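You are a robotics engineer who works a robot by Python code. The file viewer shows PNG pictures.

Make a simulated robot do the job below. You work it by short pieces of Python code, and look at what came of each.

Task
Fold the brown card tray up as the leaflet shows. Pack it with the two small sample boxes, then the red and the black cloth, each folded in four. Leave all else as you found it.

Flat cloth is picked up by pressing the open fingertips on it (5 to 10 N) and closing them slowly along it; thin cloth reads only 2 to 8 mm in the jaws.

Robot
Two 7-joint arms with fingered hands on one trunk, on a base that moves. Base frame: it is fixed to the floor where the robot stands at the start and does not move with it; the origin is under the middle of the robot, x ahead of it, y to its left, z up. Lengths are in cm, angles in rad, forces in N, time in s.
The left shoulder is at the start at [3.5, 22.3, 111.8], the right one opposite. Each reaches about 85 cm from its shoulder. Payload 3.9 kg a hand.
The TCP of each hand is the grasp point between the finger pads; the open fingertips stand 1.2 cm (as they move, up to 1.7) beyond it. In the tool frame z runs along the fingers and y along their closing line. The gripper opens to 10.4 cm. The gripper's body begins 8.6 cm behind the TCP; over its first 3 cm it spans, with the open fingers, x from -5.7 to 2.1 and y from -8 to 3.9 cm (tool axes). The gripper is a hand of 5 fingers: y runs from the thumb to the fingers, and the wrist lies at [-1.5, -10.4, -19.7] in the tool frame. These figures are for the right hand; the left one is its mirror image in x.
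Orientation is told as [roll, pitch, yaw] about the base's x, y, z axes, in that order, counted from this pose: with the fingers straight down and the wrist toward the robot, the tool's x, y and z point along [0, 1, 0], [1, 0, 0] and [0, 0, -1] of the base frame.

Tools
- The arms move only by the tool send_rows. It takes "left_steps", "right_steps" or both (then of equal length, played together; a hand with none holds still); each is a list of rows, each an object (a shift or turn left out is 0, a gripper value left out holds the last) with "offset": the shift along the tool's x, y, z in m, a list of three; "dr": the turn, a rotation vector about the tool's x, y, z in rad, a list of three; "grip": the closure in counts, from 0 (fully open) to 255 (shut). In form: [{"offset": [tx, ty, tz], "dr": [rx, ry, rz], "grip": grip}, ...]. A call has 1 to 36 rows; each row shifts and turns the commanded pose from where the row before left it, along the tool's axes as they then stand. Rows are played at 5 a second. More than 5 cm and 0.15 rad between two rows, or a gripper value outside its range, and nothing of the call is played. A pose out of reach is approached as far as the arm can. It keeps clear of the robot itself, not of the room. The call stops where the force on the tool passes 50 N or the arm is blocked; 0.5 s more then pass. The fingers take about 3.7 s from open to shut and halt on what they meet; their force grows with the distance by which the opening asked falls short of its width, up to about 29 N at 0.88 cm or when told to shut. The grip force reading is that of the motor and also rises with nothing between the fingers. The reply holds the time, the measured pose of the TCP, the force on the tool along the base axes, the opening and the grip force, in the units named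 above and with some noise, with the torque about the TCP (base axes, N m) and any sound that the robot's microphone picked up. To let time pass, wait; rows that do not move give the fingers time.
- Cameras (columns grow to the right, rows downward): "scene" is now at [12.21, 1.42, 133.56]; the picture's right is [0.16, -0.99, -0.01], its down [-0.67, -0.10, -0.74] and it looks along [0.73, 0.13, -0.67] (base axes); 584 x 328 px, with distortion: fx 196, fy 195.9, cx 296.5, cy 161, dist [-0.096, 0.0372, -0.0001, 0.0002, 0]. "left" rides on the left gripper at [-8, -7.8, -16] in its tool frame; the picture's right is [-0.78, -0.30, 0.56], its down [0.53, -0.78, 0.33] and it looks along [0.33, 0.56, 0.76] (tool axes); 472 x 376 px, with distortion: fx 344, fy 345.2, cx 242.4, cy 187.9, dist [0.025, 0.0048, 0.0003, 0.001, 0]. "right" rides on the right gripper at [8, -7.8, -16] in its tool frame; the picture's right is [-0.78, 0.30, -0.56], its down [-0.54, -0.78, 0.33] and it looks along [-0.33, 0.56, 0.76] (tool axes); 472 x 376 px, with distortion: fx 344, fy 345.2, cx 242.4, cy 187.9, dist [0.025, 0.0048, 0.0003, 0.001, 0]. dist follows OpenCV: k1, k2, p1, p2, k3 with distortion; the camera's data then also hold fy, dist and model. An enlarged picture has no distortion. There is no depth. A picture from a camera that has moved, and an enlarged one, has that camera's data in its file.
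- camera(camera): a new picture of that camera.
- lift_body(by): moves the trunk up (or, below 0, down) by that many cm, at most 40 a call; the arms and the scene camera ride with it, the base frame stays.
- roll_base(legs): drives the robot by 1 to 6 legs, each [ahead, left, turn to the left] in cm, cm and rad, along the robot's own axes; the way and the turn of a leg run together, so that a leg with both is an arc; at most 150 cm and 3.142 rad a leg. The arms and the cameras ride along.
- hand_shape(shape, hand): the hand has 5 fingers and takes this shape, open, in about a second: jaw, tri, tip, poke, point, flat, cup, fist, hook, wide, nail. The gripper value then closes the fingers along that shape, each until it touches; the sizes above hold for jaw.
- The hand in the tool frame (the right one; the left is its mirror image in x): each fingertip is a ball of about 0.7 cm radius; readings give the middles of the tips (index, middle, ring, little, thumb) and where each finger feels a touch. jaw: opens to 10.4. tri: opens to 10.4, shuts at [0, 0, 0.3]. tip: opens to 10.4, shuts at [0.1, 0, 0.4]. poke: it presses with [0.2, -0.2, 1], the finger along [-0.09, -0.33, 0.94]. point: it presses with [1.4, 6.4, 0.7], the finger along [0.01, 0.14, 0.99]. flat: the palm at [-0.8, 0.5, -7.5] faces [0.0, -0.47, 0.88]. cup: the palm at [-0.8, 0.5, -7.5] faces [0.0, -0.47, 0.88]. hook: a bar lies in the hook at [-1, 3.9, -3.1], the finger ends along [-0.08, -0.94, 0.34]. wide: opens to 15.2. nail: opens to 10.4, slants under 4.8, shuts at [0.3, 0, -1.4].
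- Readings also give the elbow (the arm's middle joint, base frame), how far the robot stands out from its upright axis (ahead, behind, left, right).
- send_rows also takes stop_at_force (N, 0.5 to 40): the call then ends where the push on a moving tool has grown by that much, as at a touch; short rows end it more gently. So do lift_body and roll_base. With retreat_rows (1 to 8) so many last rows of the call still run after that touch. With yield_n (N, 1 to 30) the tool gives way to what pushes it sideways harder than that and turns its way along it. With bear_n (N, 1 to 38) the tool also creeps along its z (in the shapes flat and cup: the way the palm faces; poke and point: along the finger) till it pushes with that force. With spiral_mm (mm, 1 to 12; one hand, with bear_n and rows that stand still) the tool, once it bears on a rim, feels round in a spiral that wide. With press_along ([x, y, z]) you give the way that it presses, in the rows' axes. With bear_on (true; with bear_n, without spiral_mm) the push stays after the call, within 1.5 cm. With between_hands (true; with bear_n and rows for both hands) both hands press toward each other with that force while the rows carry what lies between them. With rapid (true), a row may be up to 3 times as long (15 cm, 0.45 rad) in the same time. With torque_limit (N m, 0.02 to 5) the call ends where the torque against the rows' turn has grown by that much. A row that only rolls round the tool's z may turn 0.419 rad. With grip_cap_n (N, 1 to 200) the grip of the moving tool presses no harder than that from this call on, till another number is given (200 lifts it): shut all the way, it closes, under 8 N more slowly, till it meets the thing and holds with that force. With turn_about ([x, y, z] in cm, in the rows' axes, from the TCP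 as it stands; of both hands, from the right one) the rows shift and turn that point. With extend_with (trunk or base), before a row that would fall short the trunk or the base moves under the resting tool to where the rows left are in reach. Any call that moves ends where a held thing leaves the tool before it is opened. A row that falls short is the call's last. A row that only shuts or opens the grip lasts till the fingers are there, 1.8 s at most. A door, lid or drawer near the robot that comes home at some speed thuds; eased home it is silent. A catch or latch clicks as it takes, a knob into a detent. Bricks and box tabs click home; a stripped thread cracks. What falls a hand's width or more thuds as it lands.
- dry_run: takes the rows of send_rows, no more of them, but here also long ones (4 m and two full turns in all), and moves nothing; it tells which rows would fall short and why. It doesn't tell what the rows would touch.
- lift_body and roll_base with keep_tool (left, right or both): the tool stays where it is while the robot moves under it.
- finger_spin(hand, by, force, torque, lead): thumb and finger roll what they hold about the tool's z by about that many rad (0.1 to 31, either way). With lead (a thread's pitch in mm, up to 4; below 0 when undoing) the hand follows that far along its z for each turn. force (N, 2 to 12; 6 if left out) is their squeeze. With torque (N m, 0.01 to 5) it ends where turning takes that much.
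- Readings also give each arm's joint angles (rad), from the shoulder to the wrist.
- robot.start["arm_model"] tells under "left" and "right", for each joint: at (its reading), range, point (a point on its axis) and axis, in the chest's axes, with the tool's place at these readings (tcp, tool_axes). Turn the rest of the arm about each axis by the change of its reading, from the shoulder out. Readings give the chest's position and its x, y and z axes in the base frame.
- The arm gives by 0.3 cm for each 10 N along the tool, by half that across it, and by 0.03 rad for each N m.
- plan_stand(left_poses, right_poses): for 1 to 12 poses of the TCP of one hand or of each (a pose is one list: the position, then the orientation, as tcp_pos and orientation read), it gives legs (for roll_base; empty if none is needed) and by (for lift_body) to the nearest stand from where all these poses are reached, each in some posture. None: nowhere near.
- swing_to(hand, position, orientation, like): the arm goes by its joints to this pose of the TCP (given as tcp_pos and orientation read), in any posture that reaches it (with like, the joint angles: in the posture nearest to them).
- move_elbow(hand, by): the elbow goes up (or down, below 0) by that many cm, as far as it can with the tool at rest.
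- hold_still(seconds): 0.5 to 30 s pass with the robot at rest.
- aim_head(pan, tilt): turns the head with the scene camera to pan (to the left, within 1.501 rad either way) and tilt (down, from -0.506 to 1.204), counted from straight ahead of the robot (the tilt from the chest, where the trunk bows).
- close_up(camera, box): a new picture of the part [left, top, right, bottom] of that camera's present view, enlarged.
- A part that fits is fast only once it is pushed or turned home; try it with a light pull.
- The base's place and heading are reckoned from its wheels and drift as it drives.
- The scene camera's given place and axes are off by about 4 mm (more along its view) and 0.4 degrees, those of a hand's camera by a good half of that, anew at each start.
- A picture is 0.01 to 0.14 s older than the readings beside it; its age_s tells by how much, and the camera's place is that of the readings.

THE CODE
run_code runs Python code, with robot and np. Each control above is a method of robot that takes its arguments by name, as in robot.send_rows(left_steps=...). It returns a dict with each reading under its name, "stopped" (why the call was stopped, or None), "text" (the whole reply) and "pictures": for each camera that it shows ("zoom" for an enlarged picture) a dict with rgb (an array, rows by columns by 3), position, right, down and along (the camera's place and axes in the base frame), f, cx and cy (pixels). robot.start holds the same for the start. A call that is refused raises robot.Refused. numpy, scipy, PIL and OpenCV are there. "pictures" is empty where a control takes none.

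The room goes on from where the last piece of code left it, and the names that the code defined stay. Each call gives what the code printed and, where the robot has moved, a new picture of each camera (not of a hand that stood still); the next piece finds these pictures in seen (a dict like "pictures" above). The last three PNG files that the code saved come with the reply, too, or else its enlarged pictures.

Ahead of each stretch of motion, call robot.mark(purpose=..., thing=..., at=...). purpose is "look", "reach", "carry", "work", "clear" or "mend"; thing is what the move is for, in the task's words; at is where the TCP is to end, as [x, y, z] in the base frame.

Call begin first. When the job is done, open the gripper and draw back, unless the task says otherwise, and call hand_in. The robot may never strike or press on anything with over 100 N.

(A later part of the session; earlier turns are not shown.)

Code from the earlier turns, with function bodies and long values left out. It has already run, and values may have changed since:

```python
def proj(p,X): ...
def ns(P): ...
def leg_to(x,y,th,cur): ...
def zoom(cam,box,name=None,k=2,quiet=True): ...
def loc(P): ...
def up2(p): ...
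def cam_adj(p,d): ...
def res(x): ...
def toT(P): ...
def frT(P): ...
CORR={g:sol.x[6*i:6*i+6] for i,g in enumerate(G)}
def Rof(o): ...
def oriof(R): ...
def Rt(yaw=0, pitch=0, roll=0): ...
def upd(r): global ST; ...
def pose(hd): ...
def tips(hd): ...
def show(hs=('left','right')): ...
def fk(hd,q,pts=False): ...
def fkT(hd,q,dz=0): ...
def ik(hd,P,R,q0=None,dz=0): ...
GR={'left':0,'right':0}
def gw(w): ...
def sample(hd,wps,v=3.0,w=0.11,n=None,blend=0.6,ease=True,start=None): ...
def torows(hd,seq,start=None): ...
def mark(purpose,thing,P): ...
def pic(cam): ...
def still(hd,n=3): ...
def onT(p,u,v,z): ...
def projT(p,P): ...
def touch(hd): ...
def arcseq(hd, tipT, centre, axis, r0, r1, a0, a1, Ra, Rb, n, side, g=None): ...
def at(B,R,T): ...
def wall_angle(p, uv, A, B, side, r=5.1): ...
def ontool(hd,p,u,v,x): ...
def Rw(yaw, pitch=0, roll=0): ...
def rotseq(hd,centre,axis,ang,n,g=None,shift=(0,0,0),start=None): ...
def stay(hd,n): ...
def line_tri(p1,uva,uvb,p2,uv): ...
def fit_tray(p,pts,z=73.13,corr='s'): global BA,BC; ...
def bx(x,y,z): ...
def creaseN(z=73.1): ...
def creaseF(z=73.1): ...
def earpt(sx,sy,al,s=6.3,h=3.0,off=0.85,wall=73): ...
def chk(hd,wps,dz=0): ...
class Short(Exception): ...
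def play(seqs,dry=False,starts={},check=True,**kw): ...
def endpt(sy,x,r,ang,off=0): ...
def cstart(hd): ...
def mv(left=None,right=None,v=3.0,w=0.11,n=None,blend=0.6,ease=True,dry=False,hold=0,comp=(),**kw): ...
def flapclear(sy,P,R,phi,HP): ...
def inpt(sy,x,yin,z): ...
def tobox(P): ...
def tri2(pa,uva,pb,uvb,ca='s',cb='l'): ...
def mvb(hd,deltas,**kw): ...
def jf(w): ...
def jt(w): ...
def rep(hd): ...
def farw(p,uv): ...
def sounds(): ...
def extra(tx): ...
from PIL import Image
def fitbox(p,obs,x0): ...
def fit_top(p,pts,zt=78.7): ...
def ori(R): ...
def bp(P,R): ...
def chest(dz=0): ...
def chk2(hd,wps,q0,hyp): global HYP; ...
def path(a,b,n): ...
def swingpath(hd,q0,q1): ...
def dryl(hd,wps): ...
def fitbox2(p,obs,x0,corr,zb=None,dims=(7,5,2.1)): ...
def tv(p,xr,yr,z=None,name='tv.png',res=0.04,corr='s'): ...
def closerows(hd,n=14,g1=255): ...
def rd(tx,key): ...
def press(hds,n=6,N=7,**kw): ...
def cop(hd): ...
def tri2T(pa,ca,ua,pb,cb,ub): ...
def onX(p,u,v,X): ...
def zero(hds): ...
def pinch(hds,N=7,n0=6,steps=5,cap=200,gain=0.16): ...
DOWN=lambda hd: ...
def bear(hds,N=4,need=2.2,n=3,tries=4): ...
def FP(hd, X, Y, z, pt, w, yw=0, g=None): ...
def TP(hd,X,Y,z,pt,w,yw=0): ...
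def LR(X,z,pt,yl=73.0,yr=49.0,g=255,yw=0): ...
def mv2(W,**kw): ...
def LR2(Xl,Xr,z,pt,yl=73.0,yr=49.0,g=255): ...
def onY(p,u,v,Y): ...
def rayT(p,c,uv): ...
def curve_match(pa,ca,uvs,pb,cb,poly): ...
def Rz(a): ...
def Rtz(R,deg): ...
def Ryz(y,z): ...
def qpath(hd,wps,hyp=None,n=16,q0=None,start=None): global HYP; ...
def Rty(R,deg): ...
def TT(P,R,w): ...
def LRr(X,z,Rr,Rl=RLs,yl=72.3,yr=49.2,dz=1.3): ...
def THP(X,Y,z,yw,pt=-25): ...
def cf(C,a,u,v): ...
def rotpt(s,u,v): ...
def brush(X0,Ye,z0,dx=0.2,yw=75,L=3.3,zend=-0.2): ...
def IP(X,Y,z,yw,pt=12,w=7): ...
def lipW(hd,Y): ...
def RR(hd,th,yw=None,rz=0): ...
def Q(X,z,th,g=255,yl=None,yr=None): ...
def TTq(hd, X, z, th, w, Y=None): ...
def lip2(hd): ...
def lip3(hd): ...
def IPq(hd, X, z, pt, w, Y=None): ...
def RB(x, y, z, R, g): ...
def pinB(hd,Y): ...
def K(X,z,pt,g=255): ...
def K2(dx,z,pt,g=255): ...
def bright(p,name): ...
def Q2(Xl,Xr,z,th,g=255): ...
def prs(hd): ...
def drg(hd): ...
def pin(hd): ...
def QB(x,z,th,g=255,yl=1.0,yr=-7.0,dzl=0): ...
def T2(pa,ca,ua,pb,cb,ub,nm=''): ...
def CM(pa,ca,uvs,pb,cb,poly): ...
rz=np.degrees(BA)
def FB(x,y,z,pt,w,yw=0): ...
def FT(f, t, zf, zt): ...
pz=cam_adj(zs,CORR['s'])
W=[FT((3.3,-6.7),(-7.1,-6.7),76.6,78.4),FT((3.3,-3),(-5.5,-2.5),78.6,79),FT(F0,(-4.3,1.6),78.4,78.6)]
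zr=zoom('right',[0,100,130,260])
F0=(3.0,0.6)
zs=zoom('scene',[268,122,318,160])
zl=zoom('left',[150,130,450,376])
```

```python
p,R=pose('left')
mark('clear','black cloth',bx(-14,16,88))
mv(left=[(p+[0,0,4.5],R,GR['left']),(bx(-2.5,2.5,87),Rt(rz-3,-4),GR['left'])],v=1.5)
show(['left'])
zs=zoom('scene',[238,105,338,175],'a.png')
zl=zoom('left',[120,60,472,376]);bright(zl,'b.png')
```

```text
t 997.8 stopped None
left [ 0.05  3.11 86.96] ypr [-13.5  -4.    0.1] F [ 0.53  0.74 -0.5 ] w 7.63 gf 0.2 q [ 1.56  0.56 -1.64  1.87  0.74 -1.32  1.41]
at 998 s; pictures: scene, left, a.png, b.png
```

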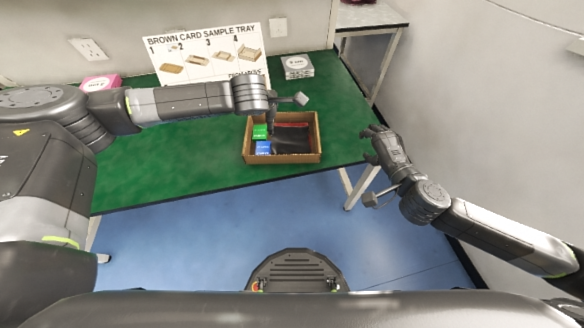

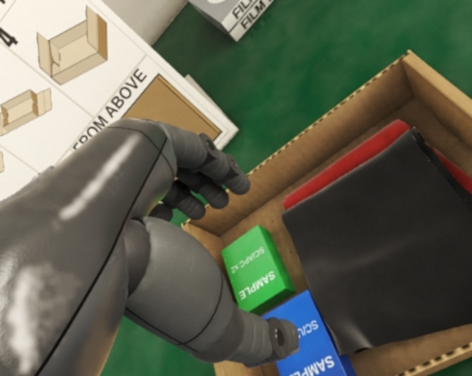

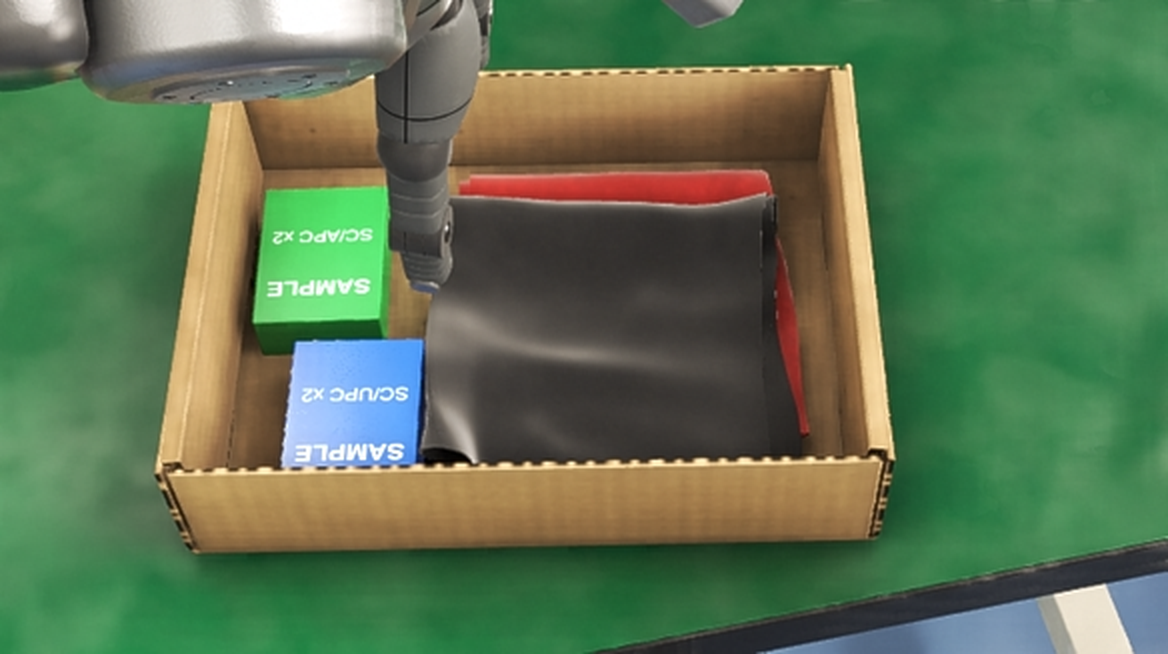

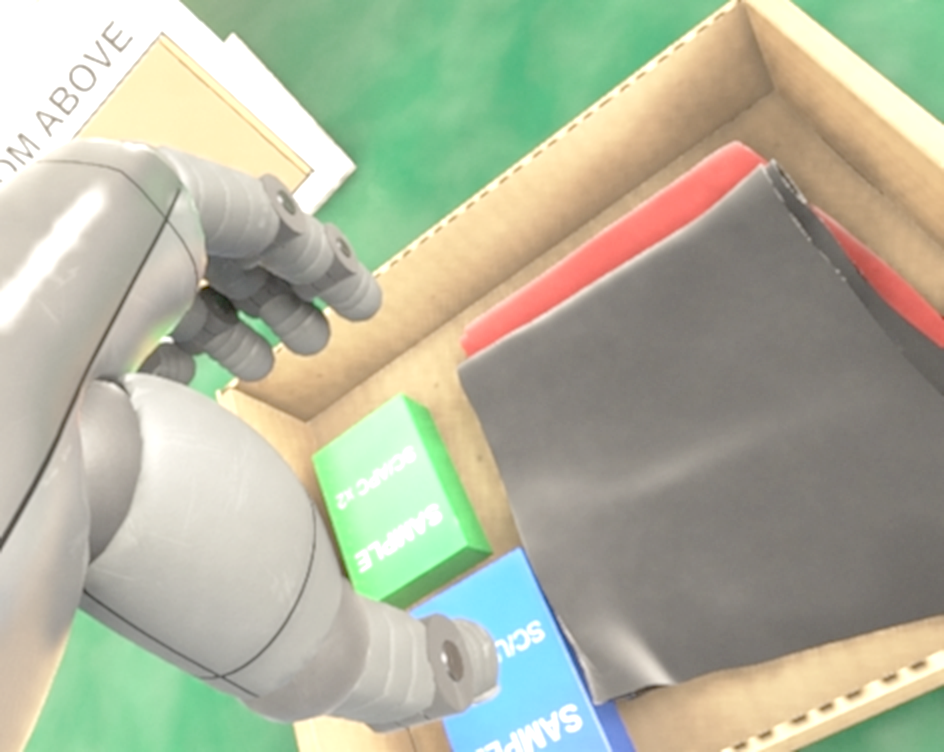

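```python
WL=[(bx(-13,17,89),Rt(rz-8,-30),0)]
WR=[(bx(-14,-24.5,88),Rt(rz+10,-40),0)]
mark('clear','tray',WL[-1][0])
mv(left=WL,right=WR,v=2.0,hold=2)
show()
zs=zoom('scene',[232,100,342,180],'a.png')
zf=zoom('scene',[140,15,290,125],'b.png')
ps=pic('scene');Image.fromarray(ps['rgb']).resize((1168,656),Image.LANCZOS).save('c.png')
```

```text
t 1001.4 stopped None
left [-7.67 19.22 88.94] ypr [-18.3 -29.9  -0.2] F [0.85 0.05 0.  ] w 10.3 gf 0.1 q [ 1.35  1.28 -1.78  2.51 -0.11 -1.13  1.62]
right [-16.2  -21.4   88.01] ypr [ -0.6 -40.3   0.1] F [ 0.15 -0.13  1.1 ] w 9.79 gf 0.1 q [ 0.25  1.14 -0.76  2.46 -0.42 -0.92  1.39]
at 1002 s; pictures: scene, right, left, a.png, b.png, c.png
```

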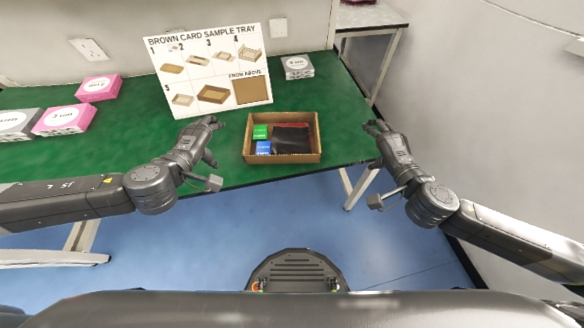

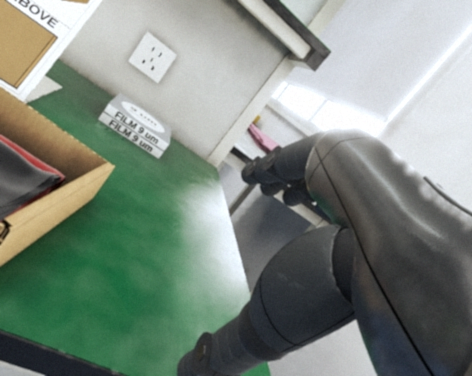

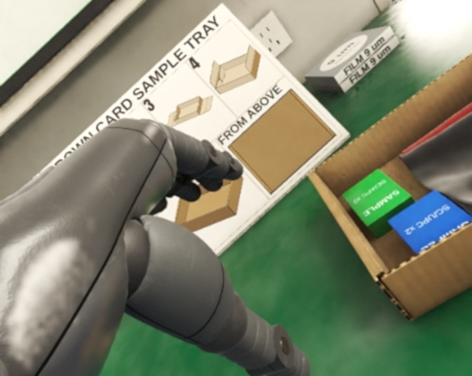

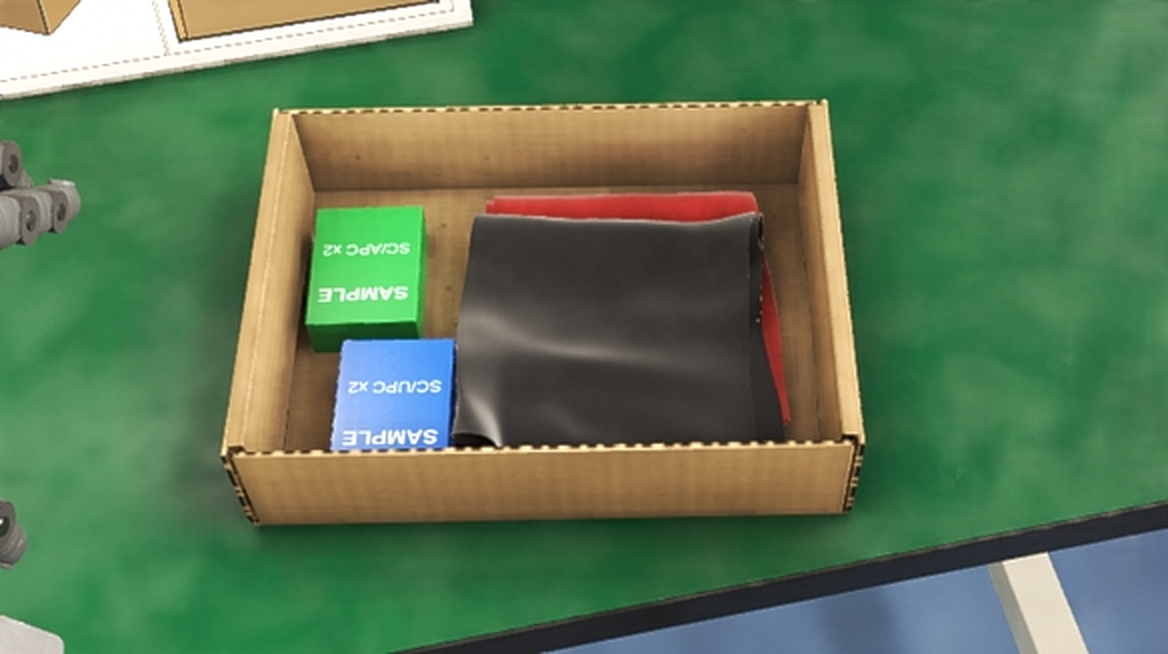

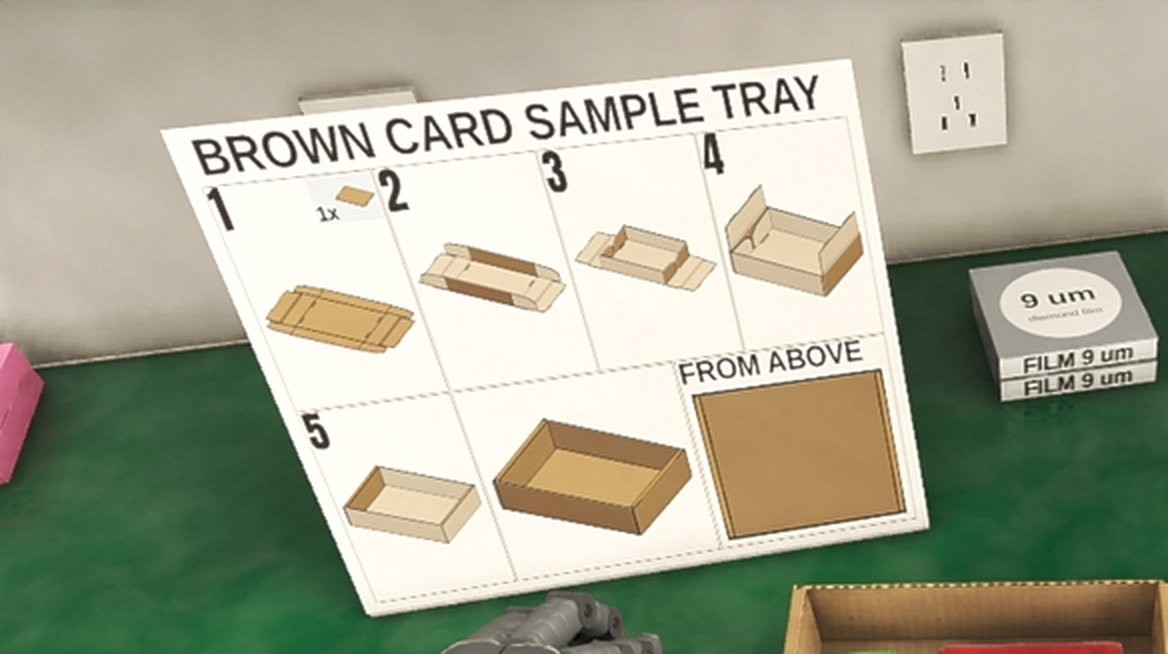

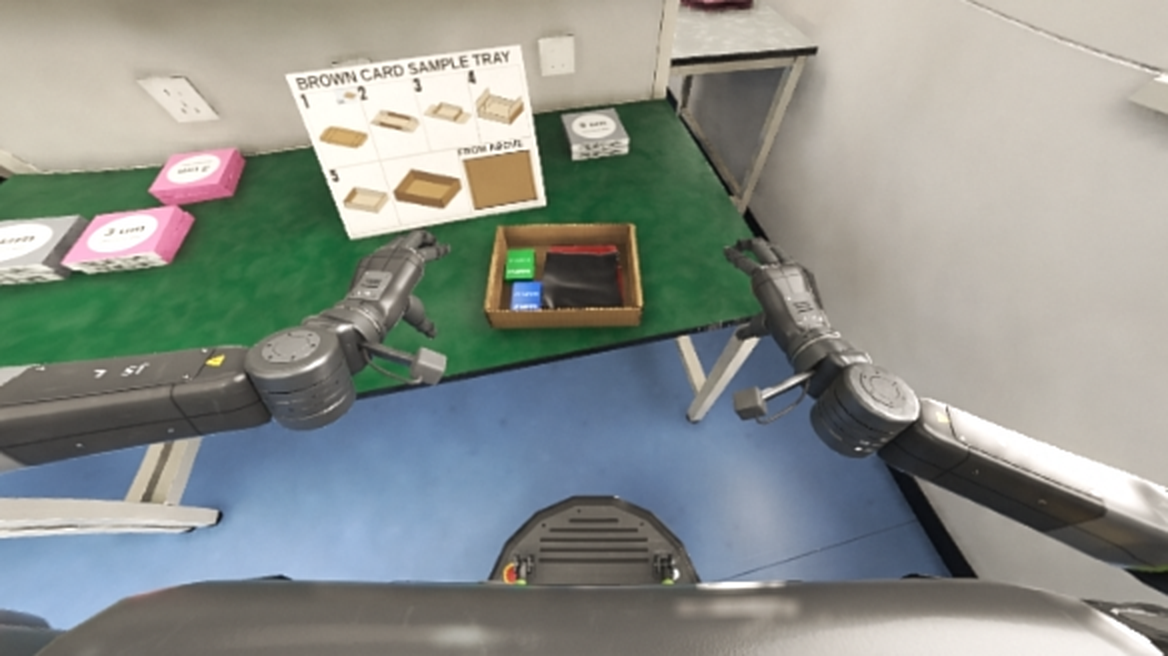

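Request:
hand_in()

```text
Handed in.
```

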